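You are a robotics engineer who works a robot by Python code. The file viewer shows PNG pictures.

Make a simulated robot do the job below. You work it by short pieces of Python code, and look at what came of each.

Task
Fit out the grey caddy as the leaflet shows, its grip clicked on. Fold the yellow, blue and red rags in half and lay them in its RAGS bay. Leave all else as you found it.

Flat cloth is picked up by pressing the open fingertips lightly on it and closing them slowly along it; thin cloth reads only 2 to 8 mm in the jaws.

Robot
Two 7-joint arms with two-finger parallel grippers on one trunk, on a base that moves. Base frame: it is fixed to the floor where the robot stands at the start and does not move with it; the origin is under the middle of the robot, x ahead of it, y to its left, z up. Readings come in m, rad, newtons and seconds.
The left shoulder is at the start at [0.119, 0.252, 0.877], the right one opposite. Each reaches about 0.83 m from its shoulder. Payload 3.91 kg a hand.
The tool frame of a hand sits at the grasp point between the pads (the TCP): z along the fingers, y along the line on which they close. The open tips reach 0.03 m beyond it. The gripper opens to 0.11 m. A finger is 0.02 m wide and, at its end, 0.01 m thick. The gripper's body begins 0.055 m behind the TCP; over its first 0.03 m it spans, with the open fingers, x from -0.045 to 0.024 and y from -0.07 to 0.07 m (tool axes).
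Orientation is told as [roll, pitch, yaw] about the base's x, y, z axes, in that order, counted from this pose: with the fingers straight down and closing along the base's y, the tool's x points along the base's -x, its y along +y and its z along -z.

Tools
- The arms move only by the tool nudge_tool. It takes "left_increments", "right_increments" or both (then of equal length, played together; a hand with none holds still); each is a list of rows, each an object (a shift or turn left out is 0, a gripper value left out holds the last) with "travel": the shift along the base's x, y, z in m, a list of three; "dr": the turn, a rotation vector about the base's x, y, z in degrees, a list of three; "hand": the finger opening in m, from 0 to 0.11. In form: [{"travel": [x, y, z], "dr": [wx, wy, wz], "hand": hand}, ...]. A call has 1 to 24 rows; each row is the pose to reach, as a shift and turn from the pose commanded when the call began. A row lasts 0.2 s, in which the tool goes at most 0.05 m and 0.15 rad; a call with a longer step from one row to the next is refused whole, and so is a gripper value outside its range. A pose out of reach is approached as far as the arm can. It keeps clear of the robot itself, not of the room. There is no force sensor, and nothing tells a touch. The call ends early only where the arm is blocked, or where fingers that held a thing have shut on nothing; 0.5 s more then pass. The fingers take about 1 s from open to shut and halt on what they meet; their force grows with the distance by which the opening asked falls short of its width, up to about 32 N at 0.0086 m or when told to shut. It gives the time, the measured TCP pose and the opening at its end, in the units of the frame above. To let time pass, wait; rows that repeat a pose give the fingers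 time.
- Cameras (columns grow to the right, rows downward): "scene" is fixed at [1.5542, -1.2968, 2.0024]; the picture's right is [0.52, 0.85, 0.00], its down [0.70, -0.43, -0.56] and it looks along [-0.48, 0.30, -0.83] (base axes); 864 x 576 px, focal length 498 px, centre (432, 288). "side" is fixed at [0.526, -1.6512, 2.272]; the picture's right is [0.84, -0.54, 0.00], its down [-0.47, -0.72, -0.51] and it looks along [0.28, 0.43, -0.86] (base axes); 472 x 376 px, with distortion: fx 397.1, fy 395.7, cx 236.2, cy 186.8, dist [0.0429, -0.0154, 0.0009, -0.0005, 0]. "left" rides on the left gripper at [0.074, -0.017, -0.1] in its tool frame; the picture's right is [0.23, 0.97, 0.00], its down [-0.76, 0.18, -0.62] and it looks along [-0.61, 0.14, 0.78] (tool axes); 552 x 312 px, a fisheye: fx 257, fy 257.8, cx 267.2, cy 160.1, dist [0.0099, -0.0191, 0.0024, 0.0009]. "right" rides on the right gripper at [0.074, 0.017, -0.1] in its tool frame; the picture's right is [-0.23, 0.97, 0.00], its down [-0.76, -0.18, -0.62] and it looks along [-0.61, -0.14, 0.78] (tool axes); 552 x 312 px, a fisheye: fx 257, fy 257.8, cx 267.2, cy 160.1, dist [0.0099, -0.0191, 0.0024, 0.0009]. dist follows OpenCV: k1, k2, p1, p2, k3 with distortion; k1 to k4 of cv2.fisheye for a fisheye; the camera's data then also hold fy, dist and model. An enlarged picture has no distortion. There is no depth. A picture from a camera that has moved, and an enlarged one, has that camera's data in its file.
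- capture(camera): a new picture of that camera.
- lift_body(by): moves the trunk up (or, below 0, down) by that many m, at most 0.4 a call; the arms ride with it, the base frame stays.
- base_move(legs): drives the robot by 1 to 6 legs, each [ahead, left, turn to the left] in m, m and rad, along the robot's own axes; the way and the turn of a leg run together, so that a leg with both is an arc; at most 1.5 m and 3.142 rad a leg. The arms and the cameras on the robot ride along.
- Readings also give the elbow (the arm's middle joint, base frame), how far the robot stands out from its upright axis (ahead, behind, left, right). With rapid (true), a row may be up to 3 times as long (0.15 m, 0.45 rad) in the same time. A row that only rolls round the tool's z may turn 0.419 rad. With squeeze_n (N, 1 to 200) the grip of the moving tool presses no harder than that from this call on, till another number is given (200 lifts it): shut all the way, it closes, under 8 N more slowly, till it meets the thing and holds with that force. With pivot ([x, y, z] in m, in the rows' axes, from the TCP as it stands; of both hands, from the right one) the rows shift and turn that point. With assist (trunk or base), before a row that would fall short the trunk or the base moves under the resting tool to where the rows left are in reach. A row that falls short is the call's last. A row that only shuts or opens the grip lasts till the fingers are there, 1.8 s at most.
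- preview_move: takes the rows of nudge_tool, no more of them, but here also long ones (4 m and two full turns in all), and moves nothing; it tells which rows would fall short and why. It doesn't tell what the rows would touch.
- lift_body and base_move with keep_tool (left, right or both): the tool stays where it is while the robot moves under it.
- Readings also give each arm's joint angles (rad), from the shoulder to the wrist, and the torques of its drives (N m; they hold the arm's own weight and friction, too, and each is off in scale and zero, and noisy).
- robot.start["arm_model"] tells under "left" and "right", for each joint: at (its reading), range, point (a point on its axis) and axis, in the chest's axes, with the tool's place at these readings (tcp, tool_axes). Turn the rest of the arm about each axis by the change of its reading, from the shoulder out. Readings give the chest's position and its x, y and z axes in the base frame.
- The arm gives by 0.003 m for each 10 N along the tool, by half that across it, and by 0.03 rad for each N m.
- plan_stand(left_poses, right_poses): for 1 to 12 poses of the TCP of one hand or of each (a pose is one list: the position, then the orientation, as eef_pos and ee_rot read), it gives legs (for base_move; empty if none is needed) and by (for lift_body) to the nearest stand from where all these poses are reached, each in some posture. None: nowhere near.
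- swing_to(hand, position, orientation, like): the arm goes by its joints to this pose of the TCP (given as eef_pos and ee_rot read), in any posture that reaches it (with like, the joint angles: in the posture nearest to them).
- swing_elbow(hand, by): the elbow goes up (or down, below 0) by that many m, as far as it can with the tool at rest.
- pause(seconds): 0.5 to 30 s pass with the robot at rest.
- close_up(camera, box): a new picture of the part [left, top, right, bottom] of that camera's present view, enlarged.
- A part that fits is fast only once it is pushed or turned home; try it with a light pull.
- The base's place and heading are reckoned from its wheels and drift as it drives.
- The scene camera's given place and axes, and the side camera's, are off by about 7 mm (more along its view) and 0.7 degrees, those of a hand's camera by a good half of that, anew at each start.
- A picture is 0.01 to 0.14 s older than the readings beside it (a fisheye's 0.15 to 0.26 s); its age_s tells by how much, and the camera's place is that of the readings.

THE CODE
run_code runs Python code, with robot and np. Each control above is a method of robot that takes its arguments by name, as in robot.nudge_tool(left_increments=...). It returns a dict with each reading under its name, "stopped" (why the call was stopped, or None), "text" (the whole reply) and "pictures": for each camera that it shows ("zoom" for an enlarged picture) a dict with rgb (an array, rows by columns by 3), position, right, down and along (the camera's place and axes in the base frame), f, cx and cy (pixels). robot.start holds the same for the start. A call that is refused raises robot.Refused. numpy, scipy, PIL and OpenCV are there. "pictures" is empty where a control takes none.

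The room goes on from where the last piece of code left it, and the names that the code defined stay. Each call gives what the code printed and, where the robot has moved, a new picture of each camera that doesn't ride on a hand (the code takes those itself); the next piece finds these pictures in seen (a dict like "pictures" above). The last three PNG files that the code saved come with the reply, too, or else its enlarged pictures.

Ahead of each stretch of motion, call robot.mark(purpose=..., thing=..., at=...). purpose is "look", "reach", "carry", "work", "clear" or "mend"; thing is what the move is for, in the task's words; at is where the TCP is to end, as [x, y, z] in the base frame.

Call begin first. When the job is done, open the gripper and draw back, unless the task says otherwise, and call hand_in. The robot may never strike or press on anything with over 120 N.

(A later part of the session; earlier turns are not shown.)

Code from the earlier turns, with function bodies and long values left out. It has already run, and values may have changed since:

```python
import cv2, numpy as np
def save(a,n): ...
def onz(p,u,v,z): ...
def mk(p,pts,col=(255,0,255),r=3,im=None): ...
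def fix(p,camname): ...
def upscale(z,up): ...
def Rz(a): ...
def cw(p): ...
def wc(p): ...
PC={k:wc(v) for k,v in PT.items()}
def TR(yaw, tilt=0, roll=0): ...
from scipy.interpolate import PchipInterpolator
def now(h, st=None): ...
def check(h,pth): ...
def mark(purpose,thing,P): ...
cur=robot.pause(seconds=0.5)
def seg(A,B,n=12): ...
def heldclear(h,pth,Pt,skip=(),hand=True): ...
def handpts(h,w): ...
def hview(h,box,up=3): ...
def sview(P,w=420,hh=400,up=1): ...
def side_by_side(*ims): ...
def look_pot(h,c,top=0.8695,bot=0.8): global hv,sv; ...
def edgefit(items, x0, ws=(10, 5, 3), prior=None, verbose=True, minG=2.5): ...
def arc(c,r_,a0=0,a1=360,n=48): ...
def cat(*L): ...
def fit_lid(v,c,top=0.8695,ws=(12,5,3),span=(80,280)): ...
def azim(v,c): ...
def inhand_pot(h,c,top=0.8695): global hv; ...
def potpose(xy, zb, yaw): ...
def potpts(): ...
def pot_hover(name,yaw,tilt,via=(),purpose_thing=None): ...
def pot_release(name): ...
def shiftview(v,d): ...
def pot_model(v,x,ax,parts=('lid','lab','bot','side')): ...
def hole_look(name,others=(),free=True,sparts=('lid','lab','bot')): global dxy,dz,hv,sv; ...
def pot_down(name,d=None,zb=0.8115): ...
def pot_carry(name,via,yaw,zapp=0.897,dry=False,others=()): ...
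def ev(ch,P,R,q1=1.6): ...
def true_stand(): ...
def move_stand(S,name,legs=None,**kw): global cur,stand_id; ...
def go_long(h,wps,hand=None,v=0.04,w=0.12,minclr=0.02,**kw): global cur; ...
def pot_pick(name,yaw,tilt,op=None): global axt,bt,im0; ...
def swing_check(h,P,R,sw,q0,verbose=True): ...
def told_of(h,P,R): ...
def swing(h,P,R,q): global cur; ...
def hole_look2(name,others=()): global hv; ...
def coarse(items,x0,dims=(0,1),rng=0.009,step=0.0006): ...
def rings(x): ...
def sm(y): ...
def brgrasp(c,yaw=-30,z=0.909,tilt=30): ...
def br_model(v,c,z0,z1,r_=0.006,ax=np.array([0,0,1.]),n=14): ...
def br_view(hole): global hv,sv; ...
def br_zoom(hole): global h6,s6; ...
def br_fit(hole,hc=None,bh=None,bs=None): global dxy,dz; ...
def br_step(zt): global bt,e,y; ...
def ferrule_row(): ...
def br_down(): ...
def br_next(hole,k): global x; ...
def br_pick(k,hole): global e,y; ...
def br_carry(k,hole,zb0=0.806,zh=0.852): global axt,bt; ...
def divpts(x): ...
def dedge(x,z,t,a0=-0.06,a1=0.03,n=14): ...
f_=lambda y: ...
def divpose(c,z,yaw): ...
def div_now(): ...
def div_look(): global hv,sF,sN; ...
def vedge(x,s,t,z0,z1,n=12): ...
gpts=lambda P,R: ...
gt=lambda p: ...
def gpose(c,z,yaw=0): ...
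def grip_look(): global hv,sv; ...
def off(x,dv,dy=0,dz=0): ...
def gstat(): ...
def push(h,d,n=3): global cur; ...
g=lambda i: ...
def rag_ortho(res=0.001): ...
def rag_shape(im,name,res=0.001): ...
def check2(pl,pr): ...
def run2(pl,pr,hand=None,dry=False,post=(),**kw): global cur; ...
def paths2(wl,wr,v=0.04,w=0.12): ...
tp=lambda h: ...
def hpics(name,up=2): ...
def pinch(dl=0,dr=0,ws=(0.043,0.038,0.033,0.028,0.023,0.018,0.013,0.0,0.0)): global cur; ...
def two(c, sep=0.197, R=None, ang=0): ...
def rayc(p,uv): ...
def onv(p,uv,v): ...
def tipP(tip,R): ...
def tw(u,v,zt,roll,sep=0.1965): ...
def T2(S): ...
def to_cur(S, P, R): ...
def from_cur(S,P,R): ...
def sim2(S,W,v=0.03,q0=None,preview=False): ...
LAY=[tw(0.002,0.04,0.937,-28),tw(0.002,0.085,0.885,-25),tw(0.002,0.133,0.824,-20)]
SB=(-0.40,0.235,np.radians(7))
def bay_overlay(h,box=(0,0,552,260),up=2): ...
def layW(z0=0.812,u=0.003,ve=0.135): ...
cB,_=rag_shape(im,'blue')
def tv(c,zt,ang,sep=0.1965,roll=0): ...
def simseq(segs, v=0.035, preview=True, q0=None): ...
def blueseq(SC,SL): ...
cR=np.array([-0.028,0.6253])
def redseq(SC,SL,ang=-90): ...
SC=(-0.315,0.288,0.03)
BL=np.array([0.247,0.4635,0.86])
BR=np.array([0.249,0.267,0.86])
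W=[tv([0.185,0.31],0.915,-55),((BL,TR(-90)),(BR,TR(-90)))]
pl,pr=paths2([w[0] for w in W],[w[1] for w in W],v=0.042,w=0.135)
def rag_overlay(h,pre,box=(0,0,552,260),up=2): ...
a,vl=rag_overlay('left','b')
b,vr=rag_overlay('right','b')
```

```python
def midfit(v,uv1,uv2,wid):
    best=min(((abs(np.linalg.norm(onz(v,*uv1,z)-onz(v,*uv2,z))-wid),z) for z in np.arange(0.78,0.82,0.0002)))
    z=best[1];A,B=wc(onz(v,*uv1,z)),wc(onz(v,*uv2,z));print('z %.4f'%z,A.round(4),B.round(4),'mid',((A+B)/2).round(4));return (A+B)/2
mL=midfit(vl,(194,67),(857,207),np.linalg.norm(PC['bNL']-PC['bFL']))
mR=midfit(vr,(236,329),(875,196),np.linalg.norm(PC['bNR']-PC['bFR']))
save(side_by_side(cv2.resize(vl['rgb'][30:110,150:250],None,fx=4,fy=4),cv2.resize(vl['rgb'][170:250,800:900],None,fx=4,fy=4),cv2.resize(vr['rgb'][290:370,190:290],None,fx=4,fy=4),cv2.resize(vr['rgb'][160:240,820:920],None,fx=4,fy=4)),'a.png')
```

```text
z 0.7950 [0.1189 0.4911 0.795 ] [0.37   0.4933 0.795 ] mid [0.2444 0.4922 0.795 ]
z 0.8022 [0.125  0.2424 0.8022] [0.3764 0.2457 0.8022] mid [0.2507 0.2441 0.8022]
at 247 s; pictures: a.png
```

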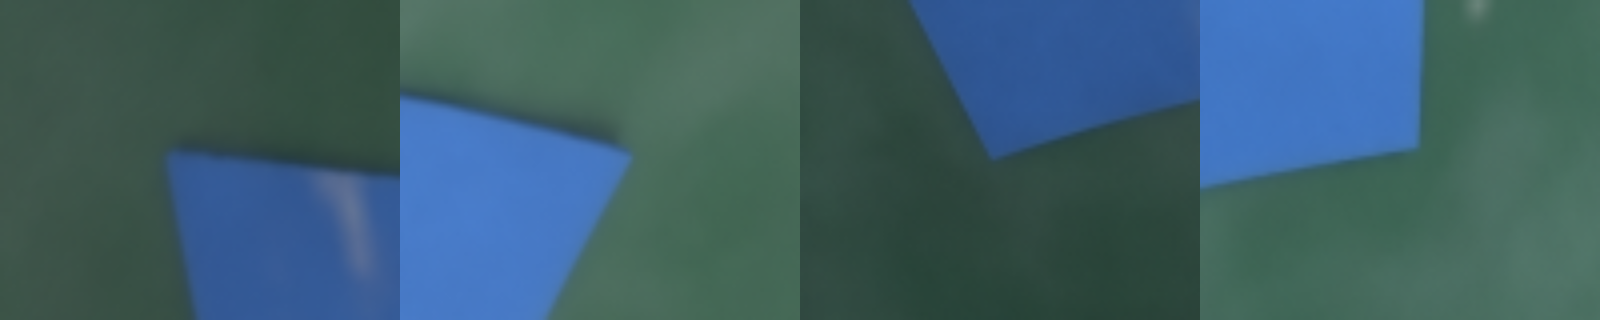

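```python
BLd=np.array([0.246,0.4648,0.8258]);BRd=np.array([0.2505,0.2683,0.830])
tq0={h:np.array(cur[h+'_joint torques']) for h in('left','right')}
mark('reach','blue rag',BRd)
pl,pr=paths2([(BLd,TR(-90))],[(BRd,TR(-90))],v=0.012)
run2(pl,pr)
for h in('left','right'): print(h,(np.array(cur[h+'_joint torques'])-tq0[h]).round(2))
hpics('h.png')
```

```text
rows 4 sim [ 1.42  0.26 -1.74  0.87  1.48 -1.17 -0.95] [ 1.44 -0.11 -1.92  0.53  1.68 -1.15  2.27] err 0.000 arm-arm 39 mm ((15, 16), 0)
left at [0.2464 0.4646 0.8282] [ -0.    -0.11 -89.86] w 0.0484 q [ 1.41  0.26 -1.73  0.86  1.47 -1.18 -0.95] elbow z 1.136 clr 694@11 t 248.1 stopped None
right at [0.2506 0.2677 0.8327] [ -0.11  -0.4  -90.09] w 0.0482 q [ 1.44 -0.12 -1.9   0.51  1.67 -1.17  2.26] elbow z 1.141 clr 299@4 t 248.1 stopped None
left [-2.13 -0.97 -1.06 -0.59  0.09  0.15 -0.07]
right [-4.51 -0.53 -1.81  0.69  0.05  0.23  0.  ]
at 248 s; pictures: scene, side, h.png
```

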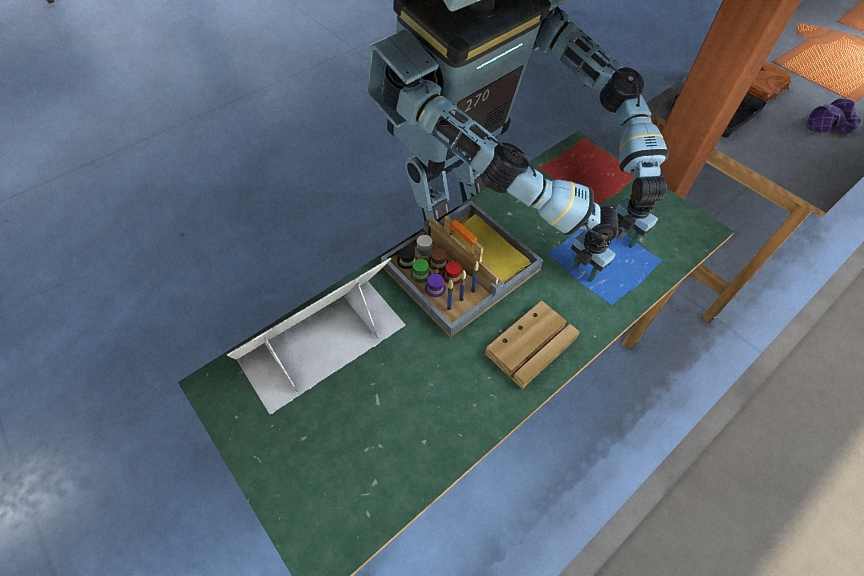

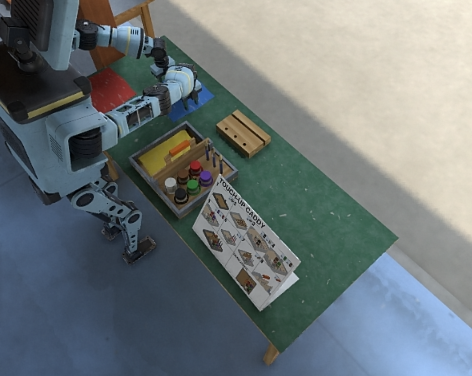

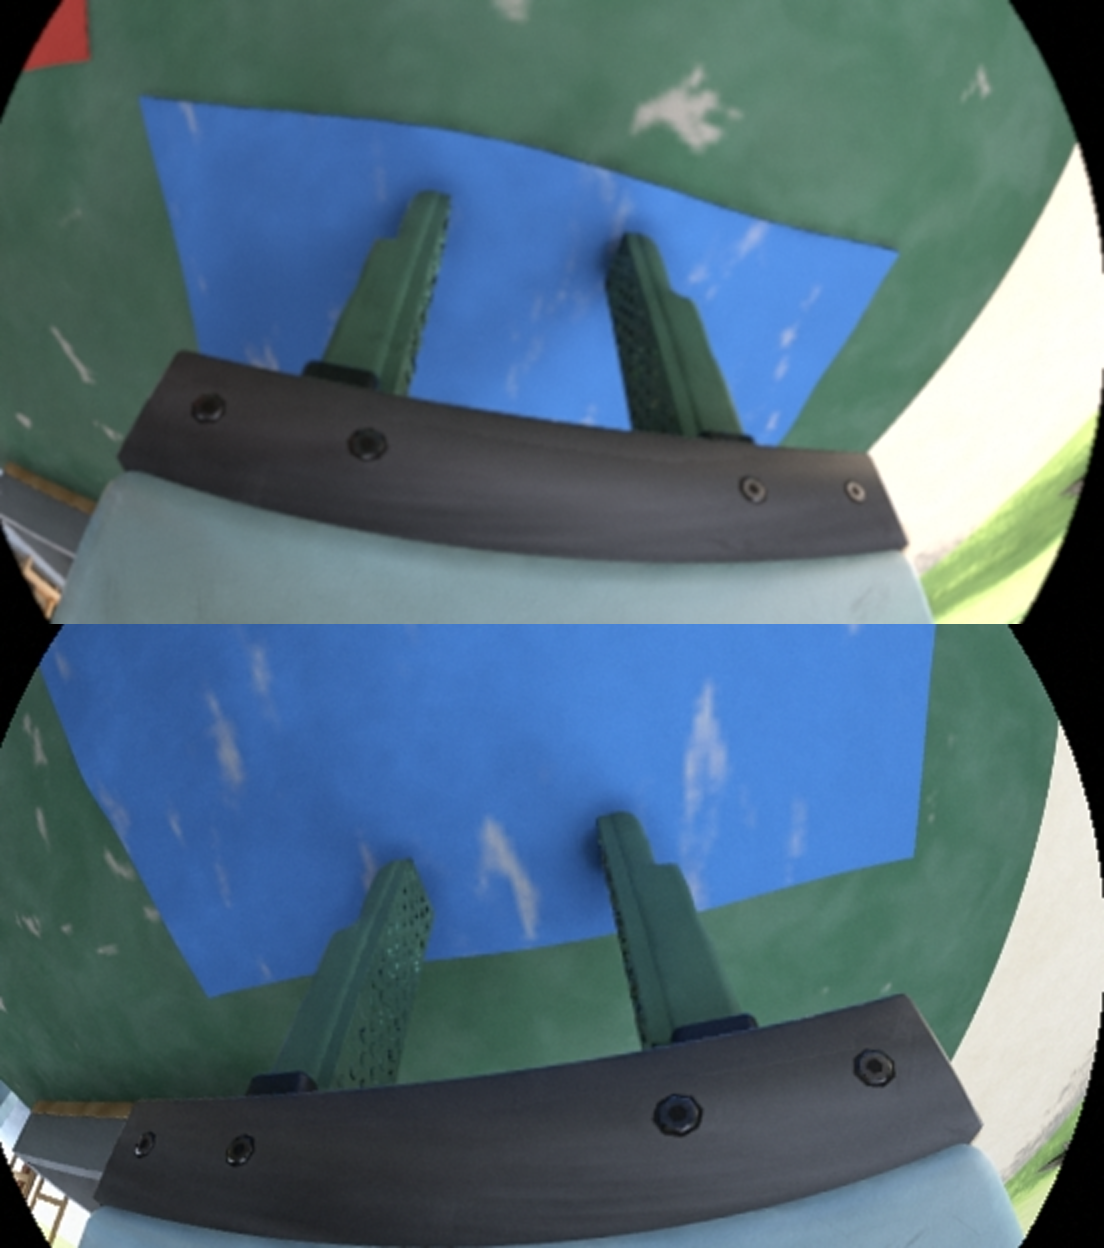

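```python
mark('work','blue rag',now('right')[0])
pinch(0,0,ws=(0.042,0.036,0.030,0.024,0.018,0.013,0.0))
hpics('h.png')
z=fix(robot.close_up(camera='scene',box=[520,190,700,310])['pictures']['zoom'],'scene');save(z['rgb'],'z.png')
```

```text
left at [0.2466 0.4642 0.8283] [  0.23   0.   -89.92] w 0.0022 q [ 1.41  0.26 -1.73  0.87  1.47 -1.18 -0.95] elbow z 1.136 clr 693@11 t 255.7 stopped None
right at [0.2496 0.269  0.8327] [  0.11  -0.29 -89.86] w 0.0044 q [ 1.44 -0.11 -1.9   0.53  1.66 -1.16  2.28] elbow z 1.141 clr 297@4 t 255.7 stopped None
at 256 s; pictures: scene, side, h.png, z.png
```

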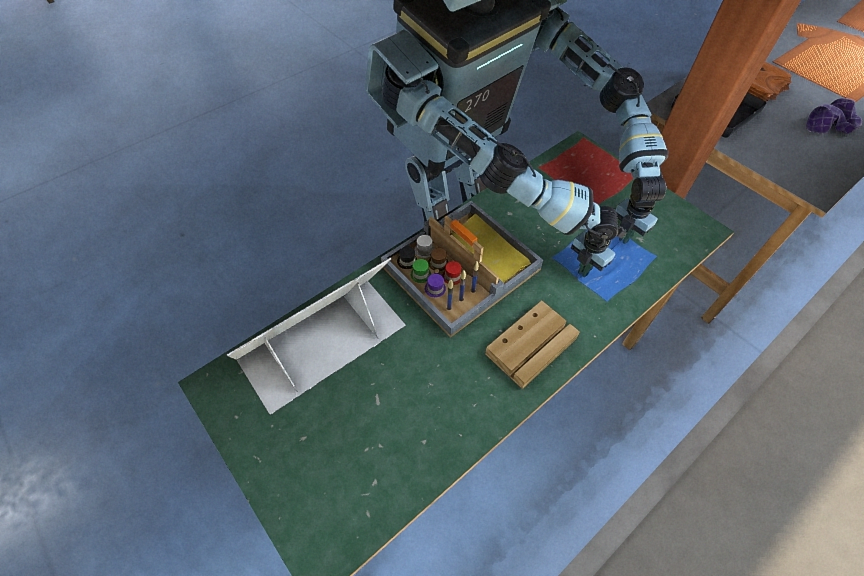

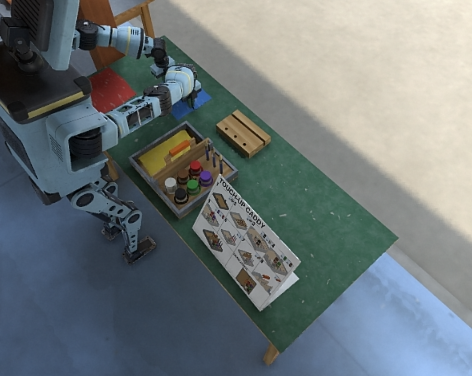

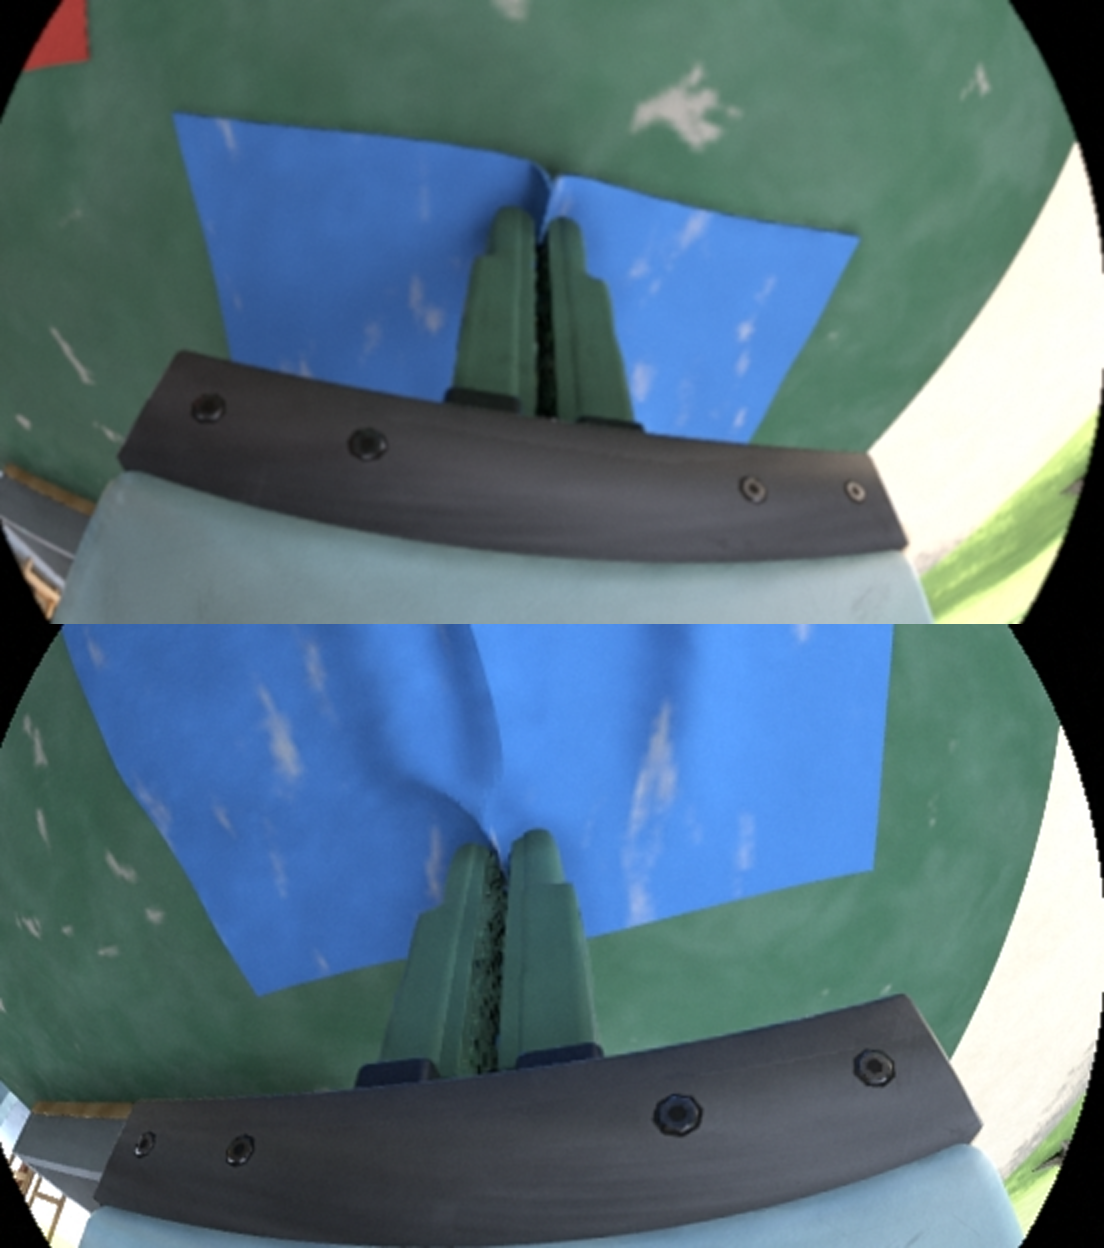

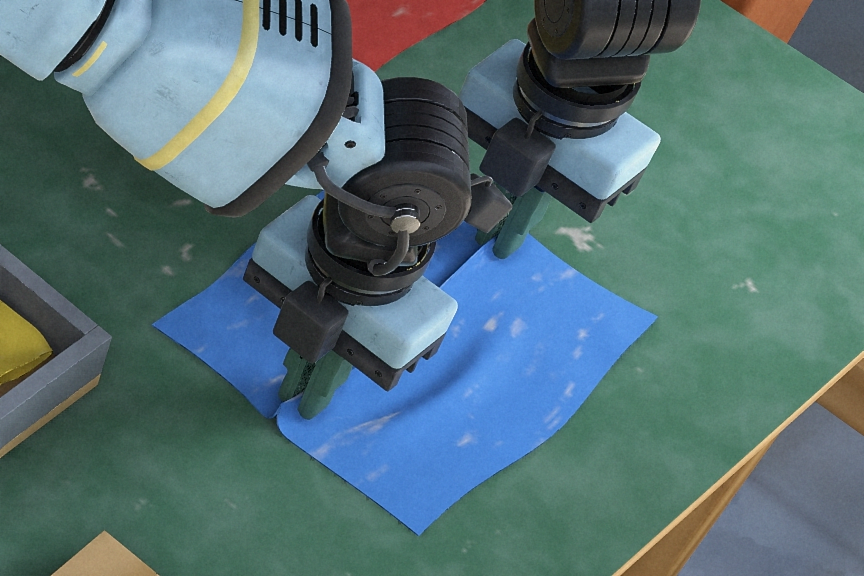

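```python
def cstate():
    (Pl,Rl),(Pr,Rr)=now('left'),now('right');tl,tr_=Pl+0.03*Rl[:,2],Pr+0.03*Rr[:,2];c=(tl+tr_)/2;d=tr_-tl;ang=np.degrees(np.arctan2(d[1],d[0]))
    zz=Rz(-np.radians(ang))@(Rl[:,2]+Rr[:,2]);return np.r_[c,ang,np.degrees(np.arctan2(zz[1],-zz[2]))],np.linalg.norm(d)
def cpath(wps,v=0.03,w=0.11,sep=0.196):
    s0,sp0=cstate();X=np.vstack([s0,np.array(wps,float)]);D=np.diff(X,axis=0)
    seg=np.maximum((np.linalg.norm(D[:,:3],axis=1)+0.06*np.abs(np.radians(D[:,3])))/v,np.radians(np.hypot(D[:,3],D[:,4]))/w);T_=np.r_[0,np.cumsum(seg)];f=PchipInterpolator(T_,X)
    N=int(np.ceil(T_[-1]+1));wts=np.ones(N);wts[0]=0.6;wts[-1]=0.4;ts=np.minimum(np.cumsum(wts)/wts.sum()*T_[-1],T_[-1])
    W=[tv(x[:2],x[2],x[3],sep,x[4]) for x in f(ts)];return [w_[0] for w_ in W],[w_[1] for w_ in W]
s0,sp=cstate();print(s0,sp)
pl,pr=cpath([(s0[0],s0[1],0.87,s0[3],0),(s0[0]-0.004,s0[1]-0.002,0.94,s0[3]+2,0),(0.21,0.34,0.985,-72,0)],v=0.027)
mark('carry','blue rag',pr[-1][0])
run2(pl,pr)
hpics('h.png')
z=fix(robot.close_up(camera='scene',box=[490,140,700,280])['pictures']['zoom'],'scene');save(z['rgb'],'z.png')
z2=fix(robot.close_up(camera='side',box=[110,40,260,160])['pictures']['zoom'],'side');save(upscale(z2,2)['rgb'],'z2.png')
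```

```text
[  0.2482   0.3665   0.8005 -89.1237   0.17  ] 0.19536638811479445
rows 10 sim [ 1.71  0.49 -1.66  1.54  1.54 -1.47 -0.24] [ 1.8   0.17 -1.82  1.11  1.72 -1.38  2.21] err 0.000 arm-arm 38 mm ((15, 16), 9)
left at [0.1802 0.4337 1.0134] [ -0.17   0.11 -72.16] w 0.0022 q [ 1.73  0.49 -1.69  1.54  1.56 -1.45 -0.24] elbow z 1.240 clr 643@14 t 258.2 stopped None
right at [0.2411 0.2462 1.012 ] [ -0.11   0.29 -71.99] w 0.0022 q [ 1.82  0.17 -1.87  1.12  1.76 -1.35  2.2 ] elbow z 1.263 clr 271@5 t 258.2 stopped None
at 260 s; pictures: scene, side, h.png, z.png, z2.png
```

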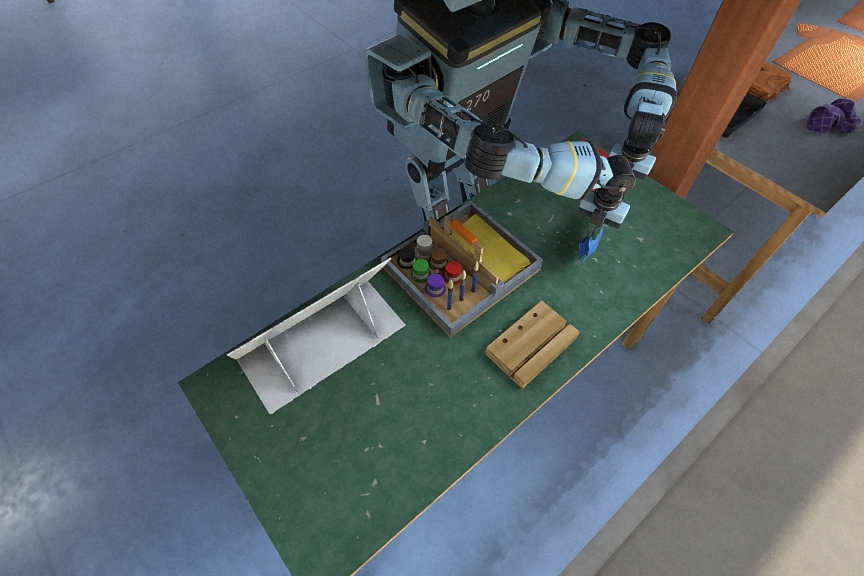

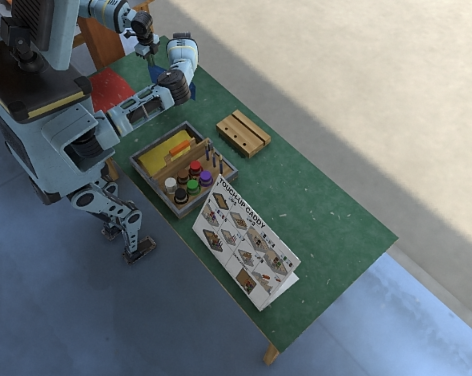

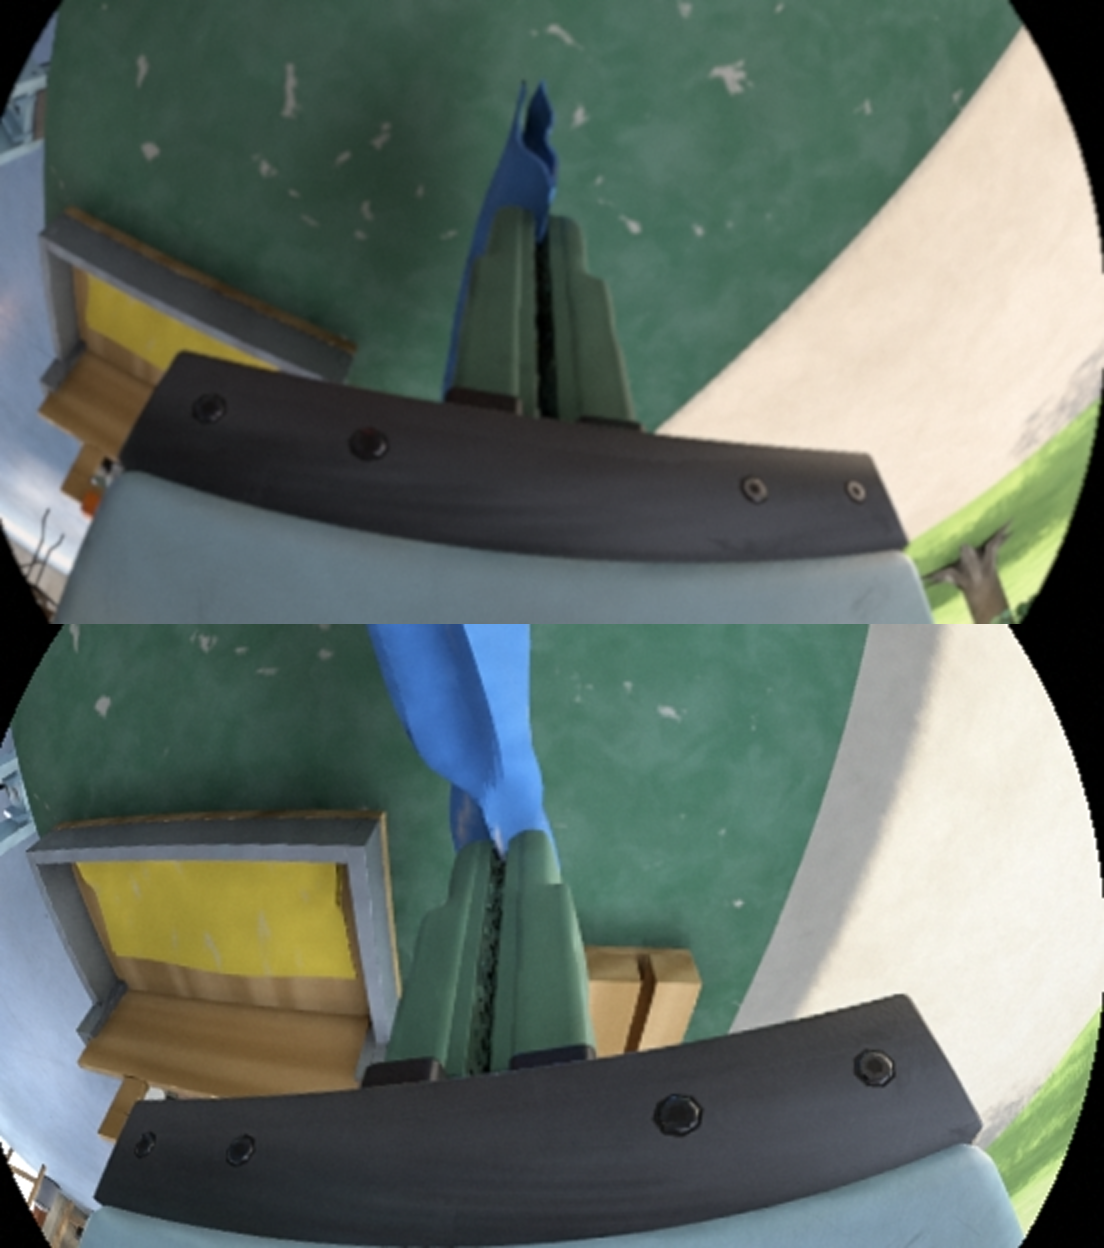

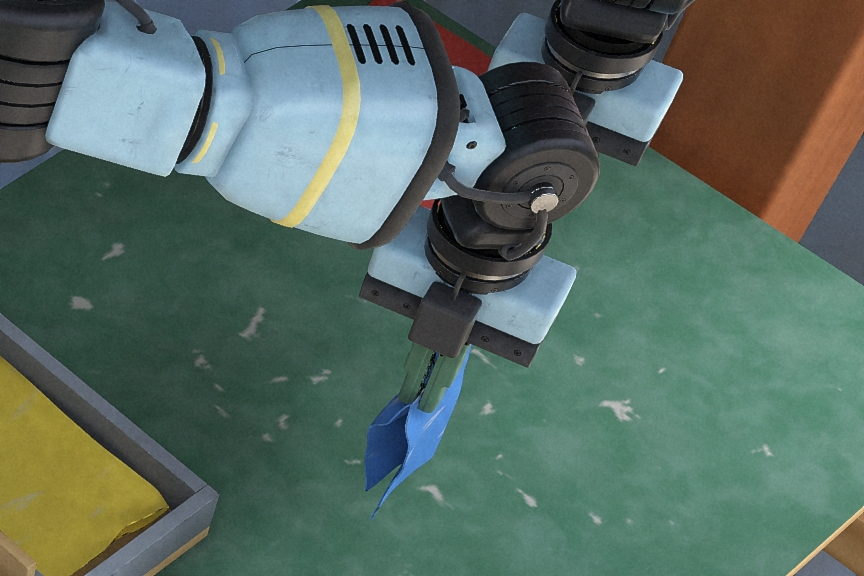

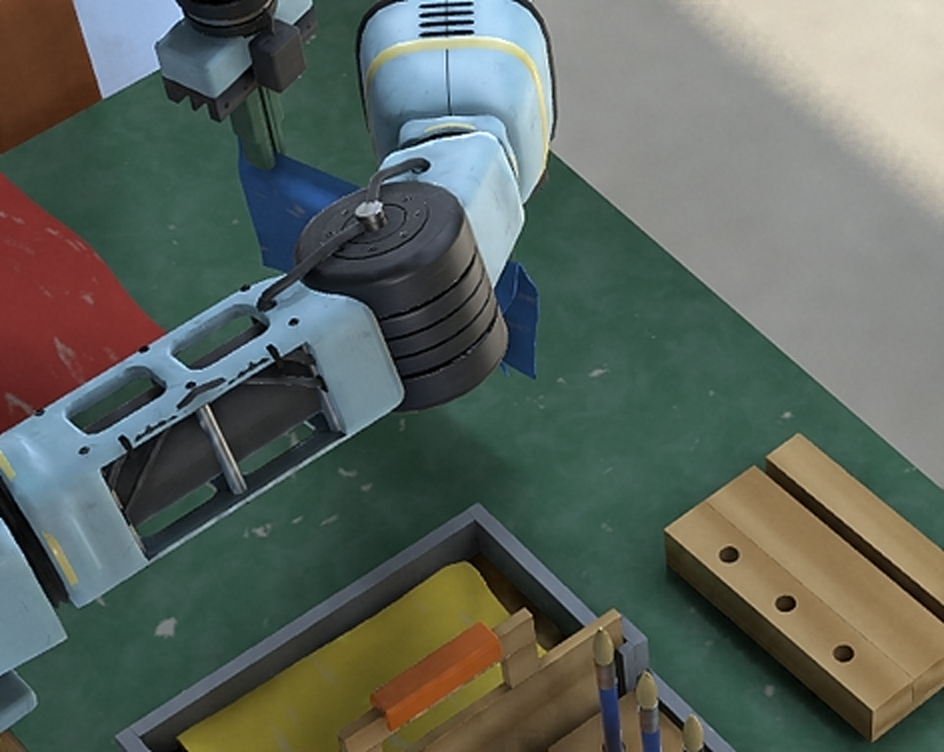

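```python
pl,pr=cpath([(0.10,0.27,0.99,-40,0),(0.02,0.185,0.988,-8,-6),(0.003,0.10,0.978,0,-17),(0.003,0.032,0.943,0,-28)],v=0.034,w=0.11)
for h,p_ in(('left',pl),('right',pr)): heldclear(h,p_,handpts(h,0.003)); check(h,p_)
mark('carry','blue rag',pr[-1][0])
run2(pl,pr)
a,vl=bay_overlay('left');b,vr=bay_overlay('right')
save(np.vstack([a,b]),'a.png')
z=fix(robot.close_up(camera='scene',box=[420,175,570,285])['pictures']['zoom'],'scene');save(z['rgb'],'z.png')
```

```text
clear {'div': '22@16.5'}
left rows 17 sim q [ 1.45 -0.27 -1.72  1.69  1.08 -1.09  2.01] err 0.000 leaflet clearance 244 mm (part 20,row 16)
clear {'div': '25@16.5'}
right rows 17 sim q [ 1.93  0.58 -2.15  1.9   1.44 -1.54  1.35] err 0.000 leaflet clearance 193 mm (part 5,row 16)
rows 17 sim [ 1.45 -0.27 -1.72  1.69  1.08 -1.09  2.01] [ 1.93  0.58 -2.15  1.9   1.44 -1.54  1.35] err 0.000 arm-arm 38 mm ((15, 16), 6)
left at [-0.0951  0.0457  0.9692] [-28.02   0.11   0.03] w 0.0022 q [ 1.45 -0.27 -1.72  1.69  1.08 -1.09  2.  ] elbow z 1.154 clr 243@20 t 263.7 stopped None
right at [0.101  0.0451 0.9695] [-28.02  -0.11  -0.2 ] w 0.0022 q [ 1.93  0.58 -2.16  1.9   1.44 -1.54  1.35] elbow z 1.285 clr 194@5 t 263.7 stopped None
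at 266 s; pictures: scene, side, a.png, z.png
```

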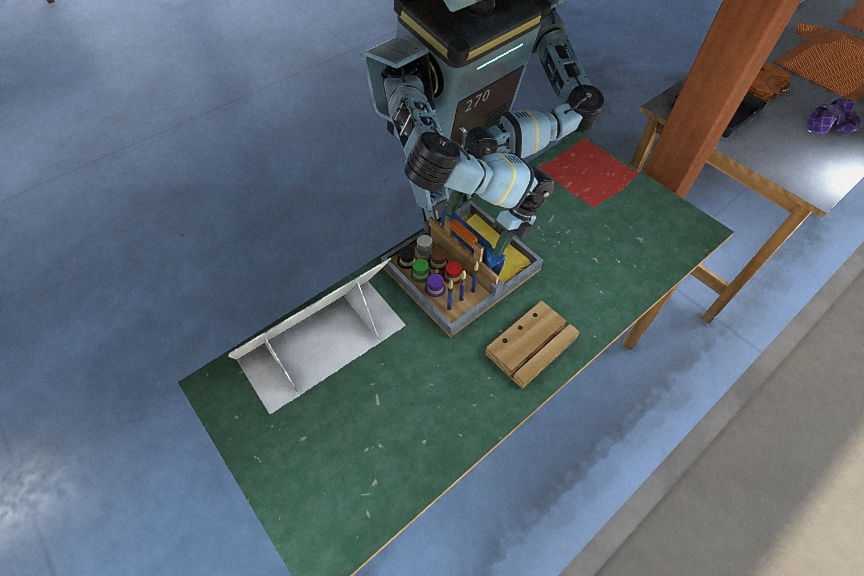

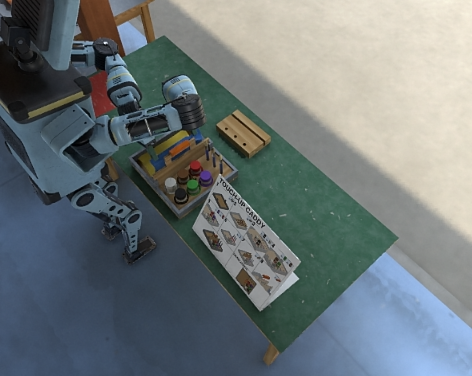

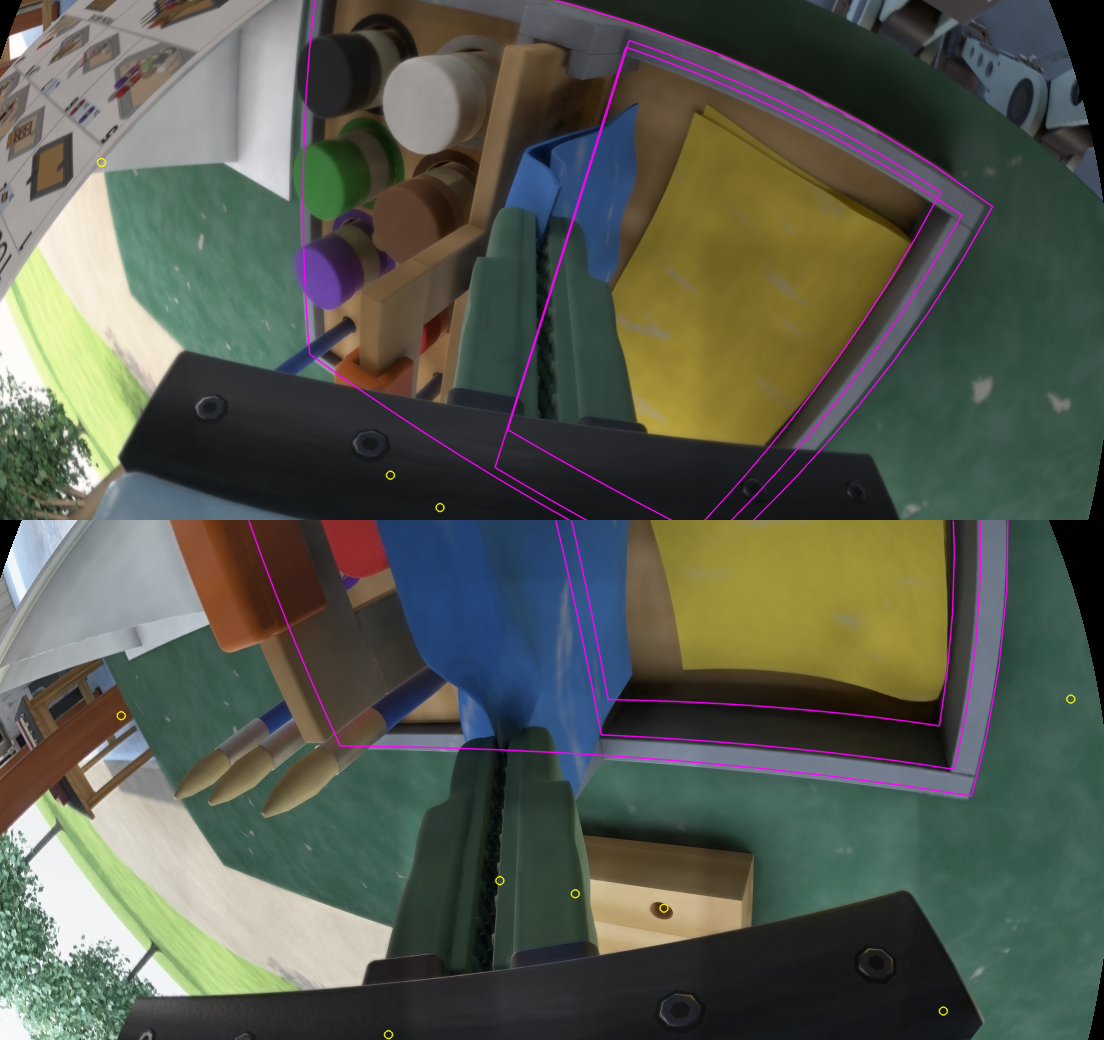

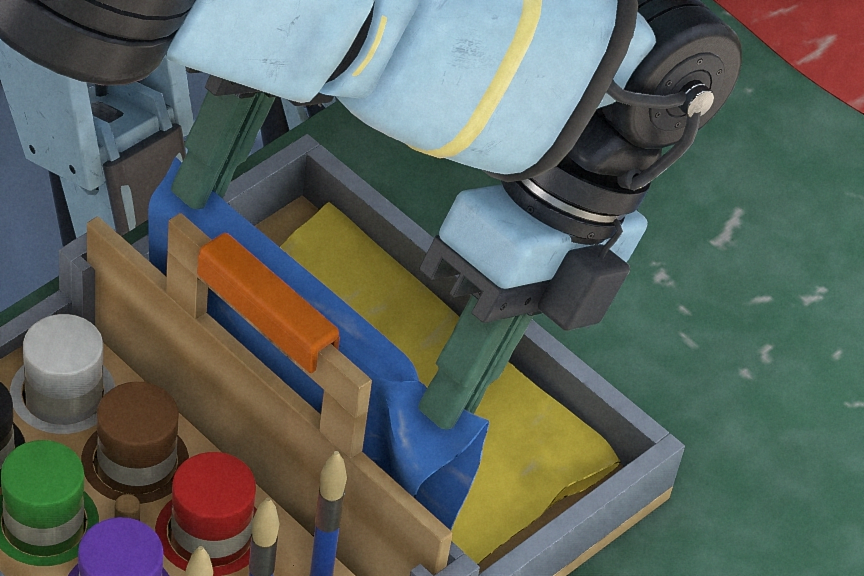

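```python
for v_,uv in((vl,(638,103)),(vl,(622,113)),(vr,(632,153))):
    print([wc(onz(v_,uv[0],uv[1],z_)).round(4) for z_ in(0.815,0.825,0.835)])
print('yellow corners',[wc(onz(v_,*uv,0.814)).round(4) for v_,uv in((vl,(695,113)),(vl,(706,105)),(vr,(683,149)))])
vl2=hview('left',[220,20,370,170],5);vr2=hview('right',[190,0,350,160],5)
save(side_by_side(vl2['rgb'],vr2['rgb']),'a.png')
```

```text
[array([-0.1169,  0.0168,  0.815 ]), array([-0.1189,  0.0192,  0.825 ]), array([-0.1209,  0.0216,  0.835 ])]
[array([-0.109 ,  0.0107,  0.815 ]), array([-0.1114,  0.0134,  0.825 ]), array([-0.1137,  0.016 ,  0.835 ])]
[array([0.1291, 0.0187, 0.815 ]), array([0.1249, 0.0226, 0.825 ]), array([0.1207, 0.0265, 0.835 ])]
yellow corners [array([-0.1229,  0.0445,  0.814 ]), array([-0.1287,  0.0481,  0.814 ]), array([0.1271, 0.0443, 0.814 ])]
at 266 s; pictures: a.png
```

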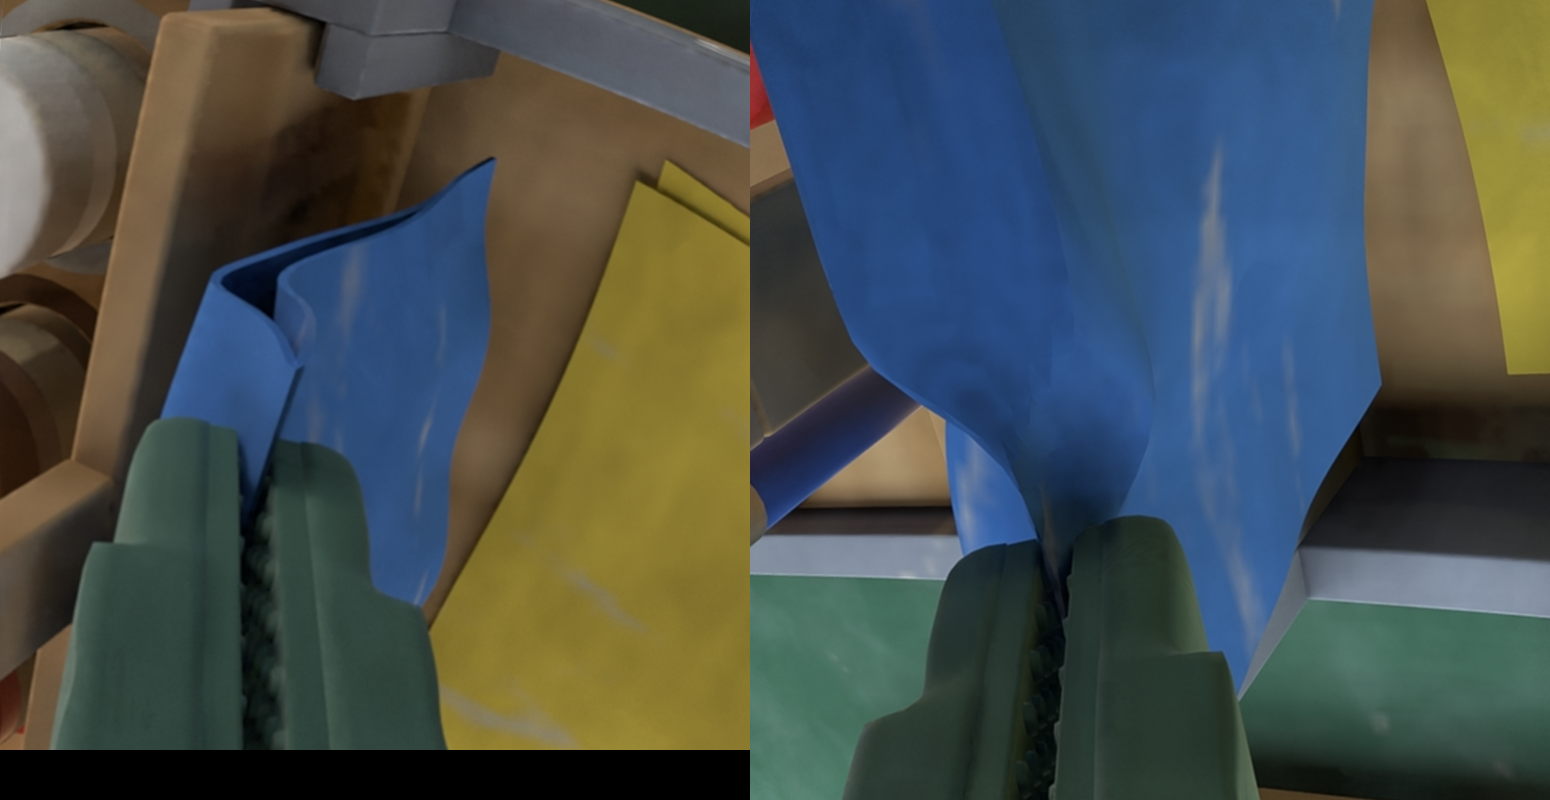

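```python
pl,pr=cpath([(0.001,0.037,0.926,0,-28),(0.001,0.057,0.905,0,-28),(0.001,0.089,0.877,0,-27),(0.001,0.120,0.851,0,-24),(0.001,0.137,0.839,0,-22)],v=0.014)
for h,p_ in(('left',pl),('right',pr)): heldclear(h,p_,handpts(h,0.003)); check(h,p_)
mark('work','blue rag',pr[-1][0])
run2(pl,pr)
a,vl=bay_overlay('left');b,vr=bay_overlay('right')
save(np.vstack([vl['rgb'],vr['rgb']]),'a.png')
z=fix(robot.close_up(camera='scene',box=[420,180,570,285])['pictures']['zoom'],'scene');save(z['rgb'],'z.png')
```

```text
clear {'posts': '50@3.0', 'walls': '12@11.5', 'div': '23@0.0'}
left rows 12 sim q [ 1.36 -0.05 -1.93  1.84  0.92 -1.03  2.04] err 0.000 leaflet clearance 245 mm (part 20,row 0)
clear {'posts': '49@3.0', 'walls': '12@11.5', 'div': '25@0.0'}
right rows 12 sim q [ 1.67  0.31 -2.12  1.65  1.38 -1.39  1.45] err 0.000 leaflet clearance 189 mm (part 5,row 1)
rows 12 sim [ 1.36 -0.05 -1.93  1.84  0.92 -1.03  2.04] [ 1.67  0.31 -2.12  1.65  1.38 -1.39  1.45] err 0.000 arm-arm 38 mm ((15, 16), 10)
left at [-0.0978  0.1484  0.8669] [-21.89  -0.11  -0.08] w 0.0022 q [ 1.37 -0.05 -1.93  1.85  0.92 -1.03  2.05] elbow z 1.115 clr 340@20 t 268.4 stopped None
right at [0.0989 0.1489 0.8668] [-22.17  -0.11   0.15] w 0.0022 q [ 1.67  0.31 -2.11  1.65  1.38 -1.4   1.45] elbow z 1.207 clr 198@5 t 268.4 stopped None
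at 268 s; pictures: scene, side, a.png, z.png
```

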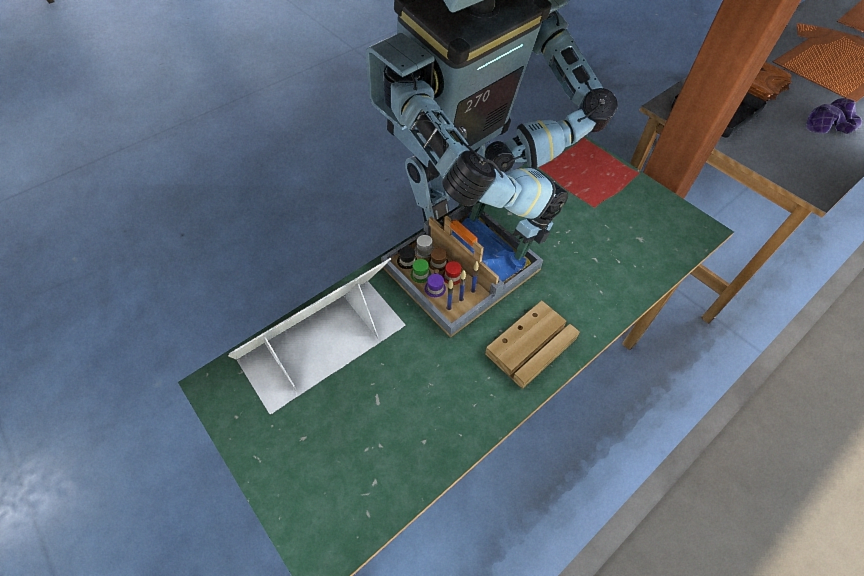

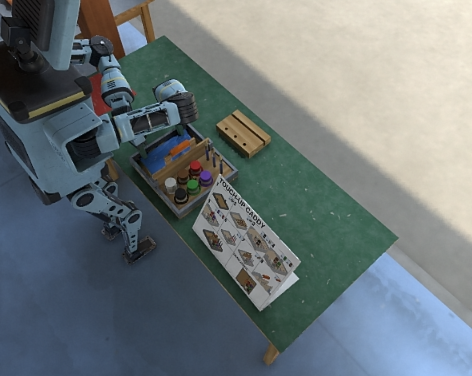

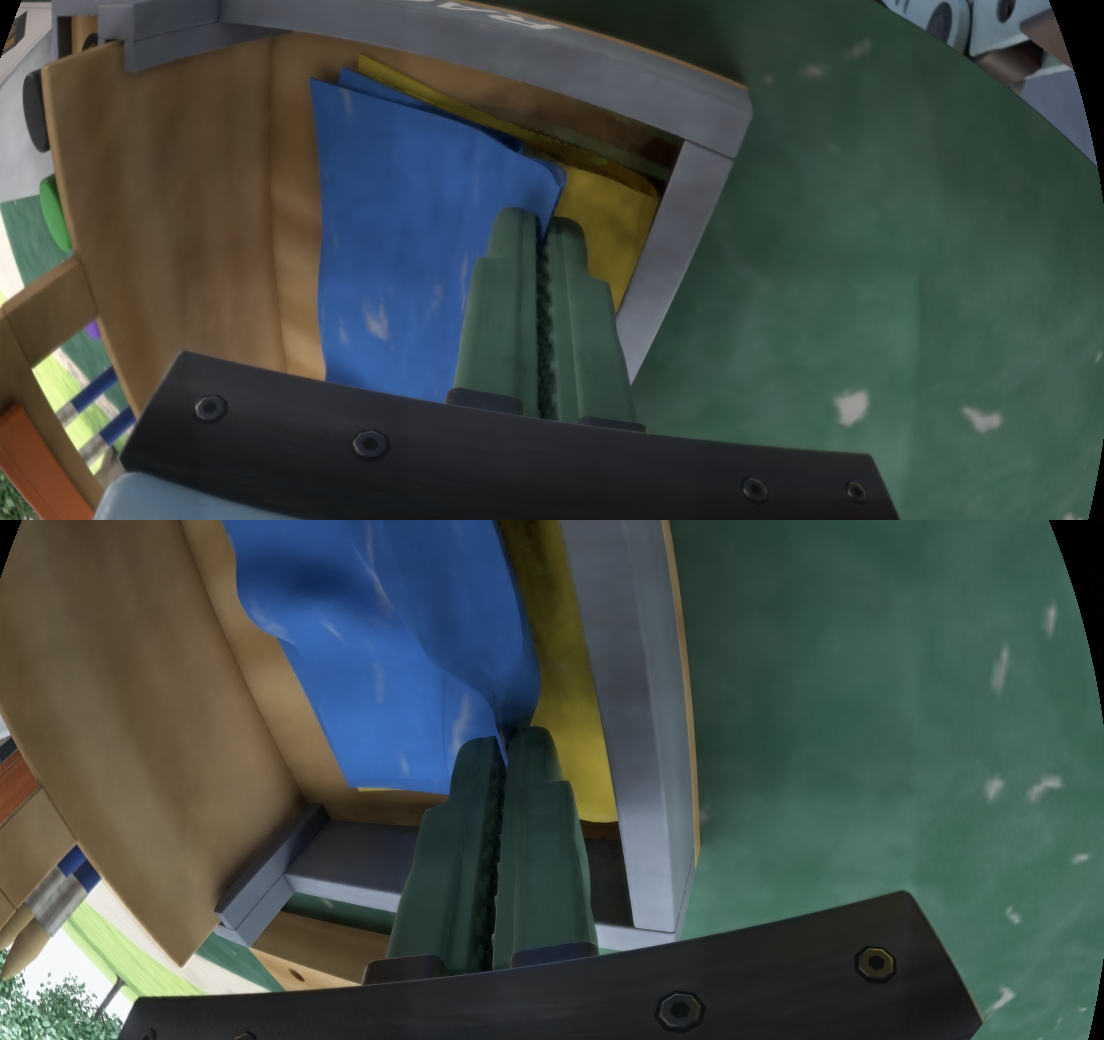

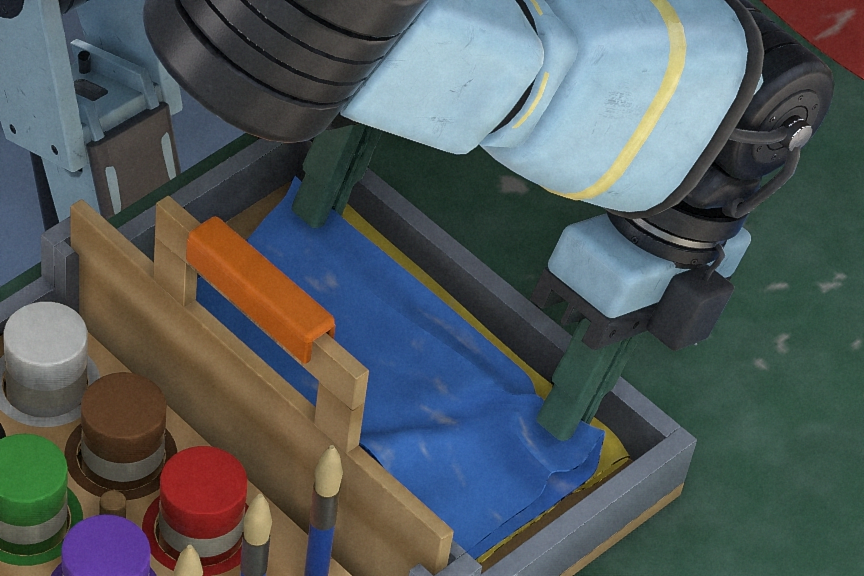

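```python
def release(u,z,thing,v0=0.135):
    Ws=[tw(u,v0,z+0.001,-22)]*2+[tw(u,v0+0.003,z+0.009,-22),tw(u,v0+0.010,z+0.026,-21),tw(u,v0+0.021,z+0.050,-16),tw(u+0.001,v0+0.036,z+0.076,-9),tw(u+0.002,v0+0.048,z+0.091,-4)]
    pl=[w[0] for w in Ws];pr=[w[1] for w in Ws]
    for h,p_ in(('left',pl),('right',pr)): heldclear(h,p_,handpts(h,0.014))
    mark('clear',thing,pr[-1][0])
    run2(pl,pr,hand=[0.014,0.014,0.014,0.014,0.024,0.04,0.048])
release(0.001,0.839,'blue rag')
a,vl=bay_overlay('left');b,vr=bay_overlay('right')
save(np.vstack([vl['rgb'],vr['rgb']]),'a.png')
z=fix(robot.close_up(camera='scene',box=[420,185,570,285])['pictures']['zoom'],'scene');save(z['rgb'],'z.png')
```

```text
clear {'walls': '10@0.0'}
clear {'walls': '10@0.0'}
rows 7 sim [ 1.61 -0.11 -1.79  1.94  1.33 -1.38  2.05] [ 1.79  0.47 -1.93  1.84  1.5  -1.3   1.4 ] err 0.000 arm-arm 38 mm ((15, 16), 2)
left at [-0.0957  0.1853  0.9601] [-4.24  0.11 -0.08] w 0.0482 q [ 1.61 -0.11 -1.79  1.94  1.33 -1.37  2.05] elbow z 1.195 clr 363@14 t 270.3 stopped None
right at [0.1017 0.1845 0.9599] [-3.78  0.17 -0.08] w 0.0482 q [ 1.8   0.47 -1.94  1.83  1.52 -1.29  1.4 ] elbow z 1.254 clr 190@5 t 270.3 stopped None
at 270 s; pictures: scene, side, a.png, z.png
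```

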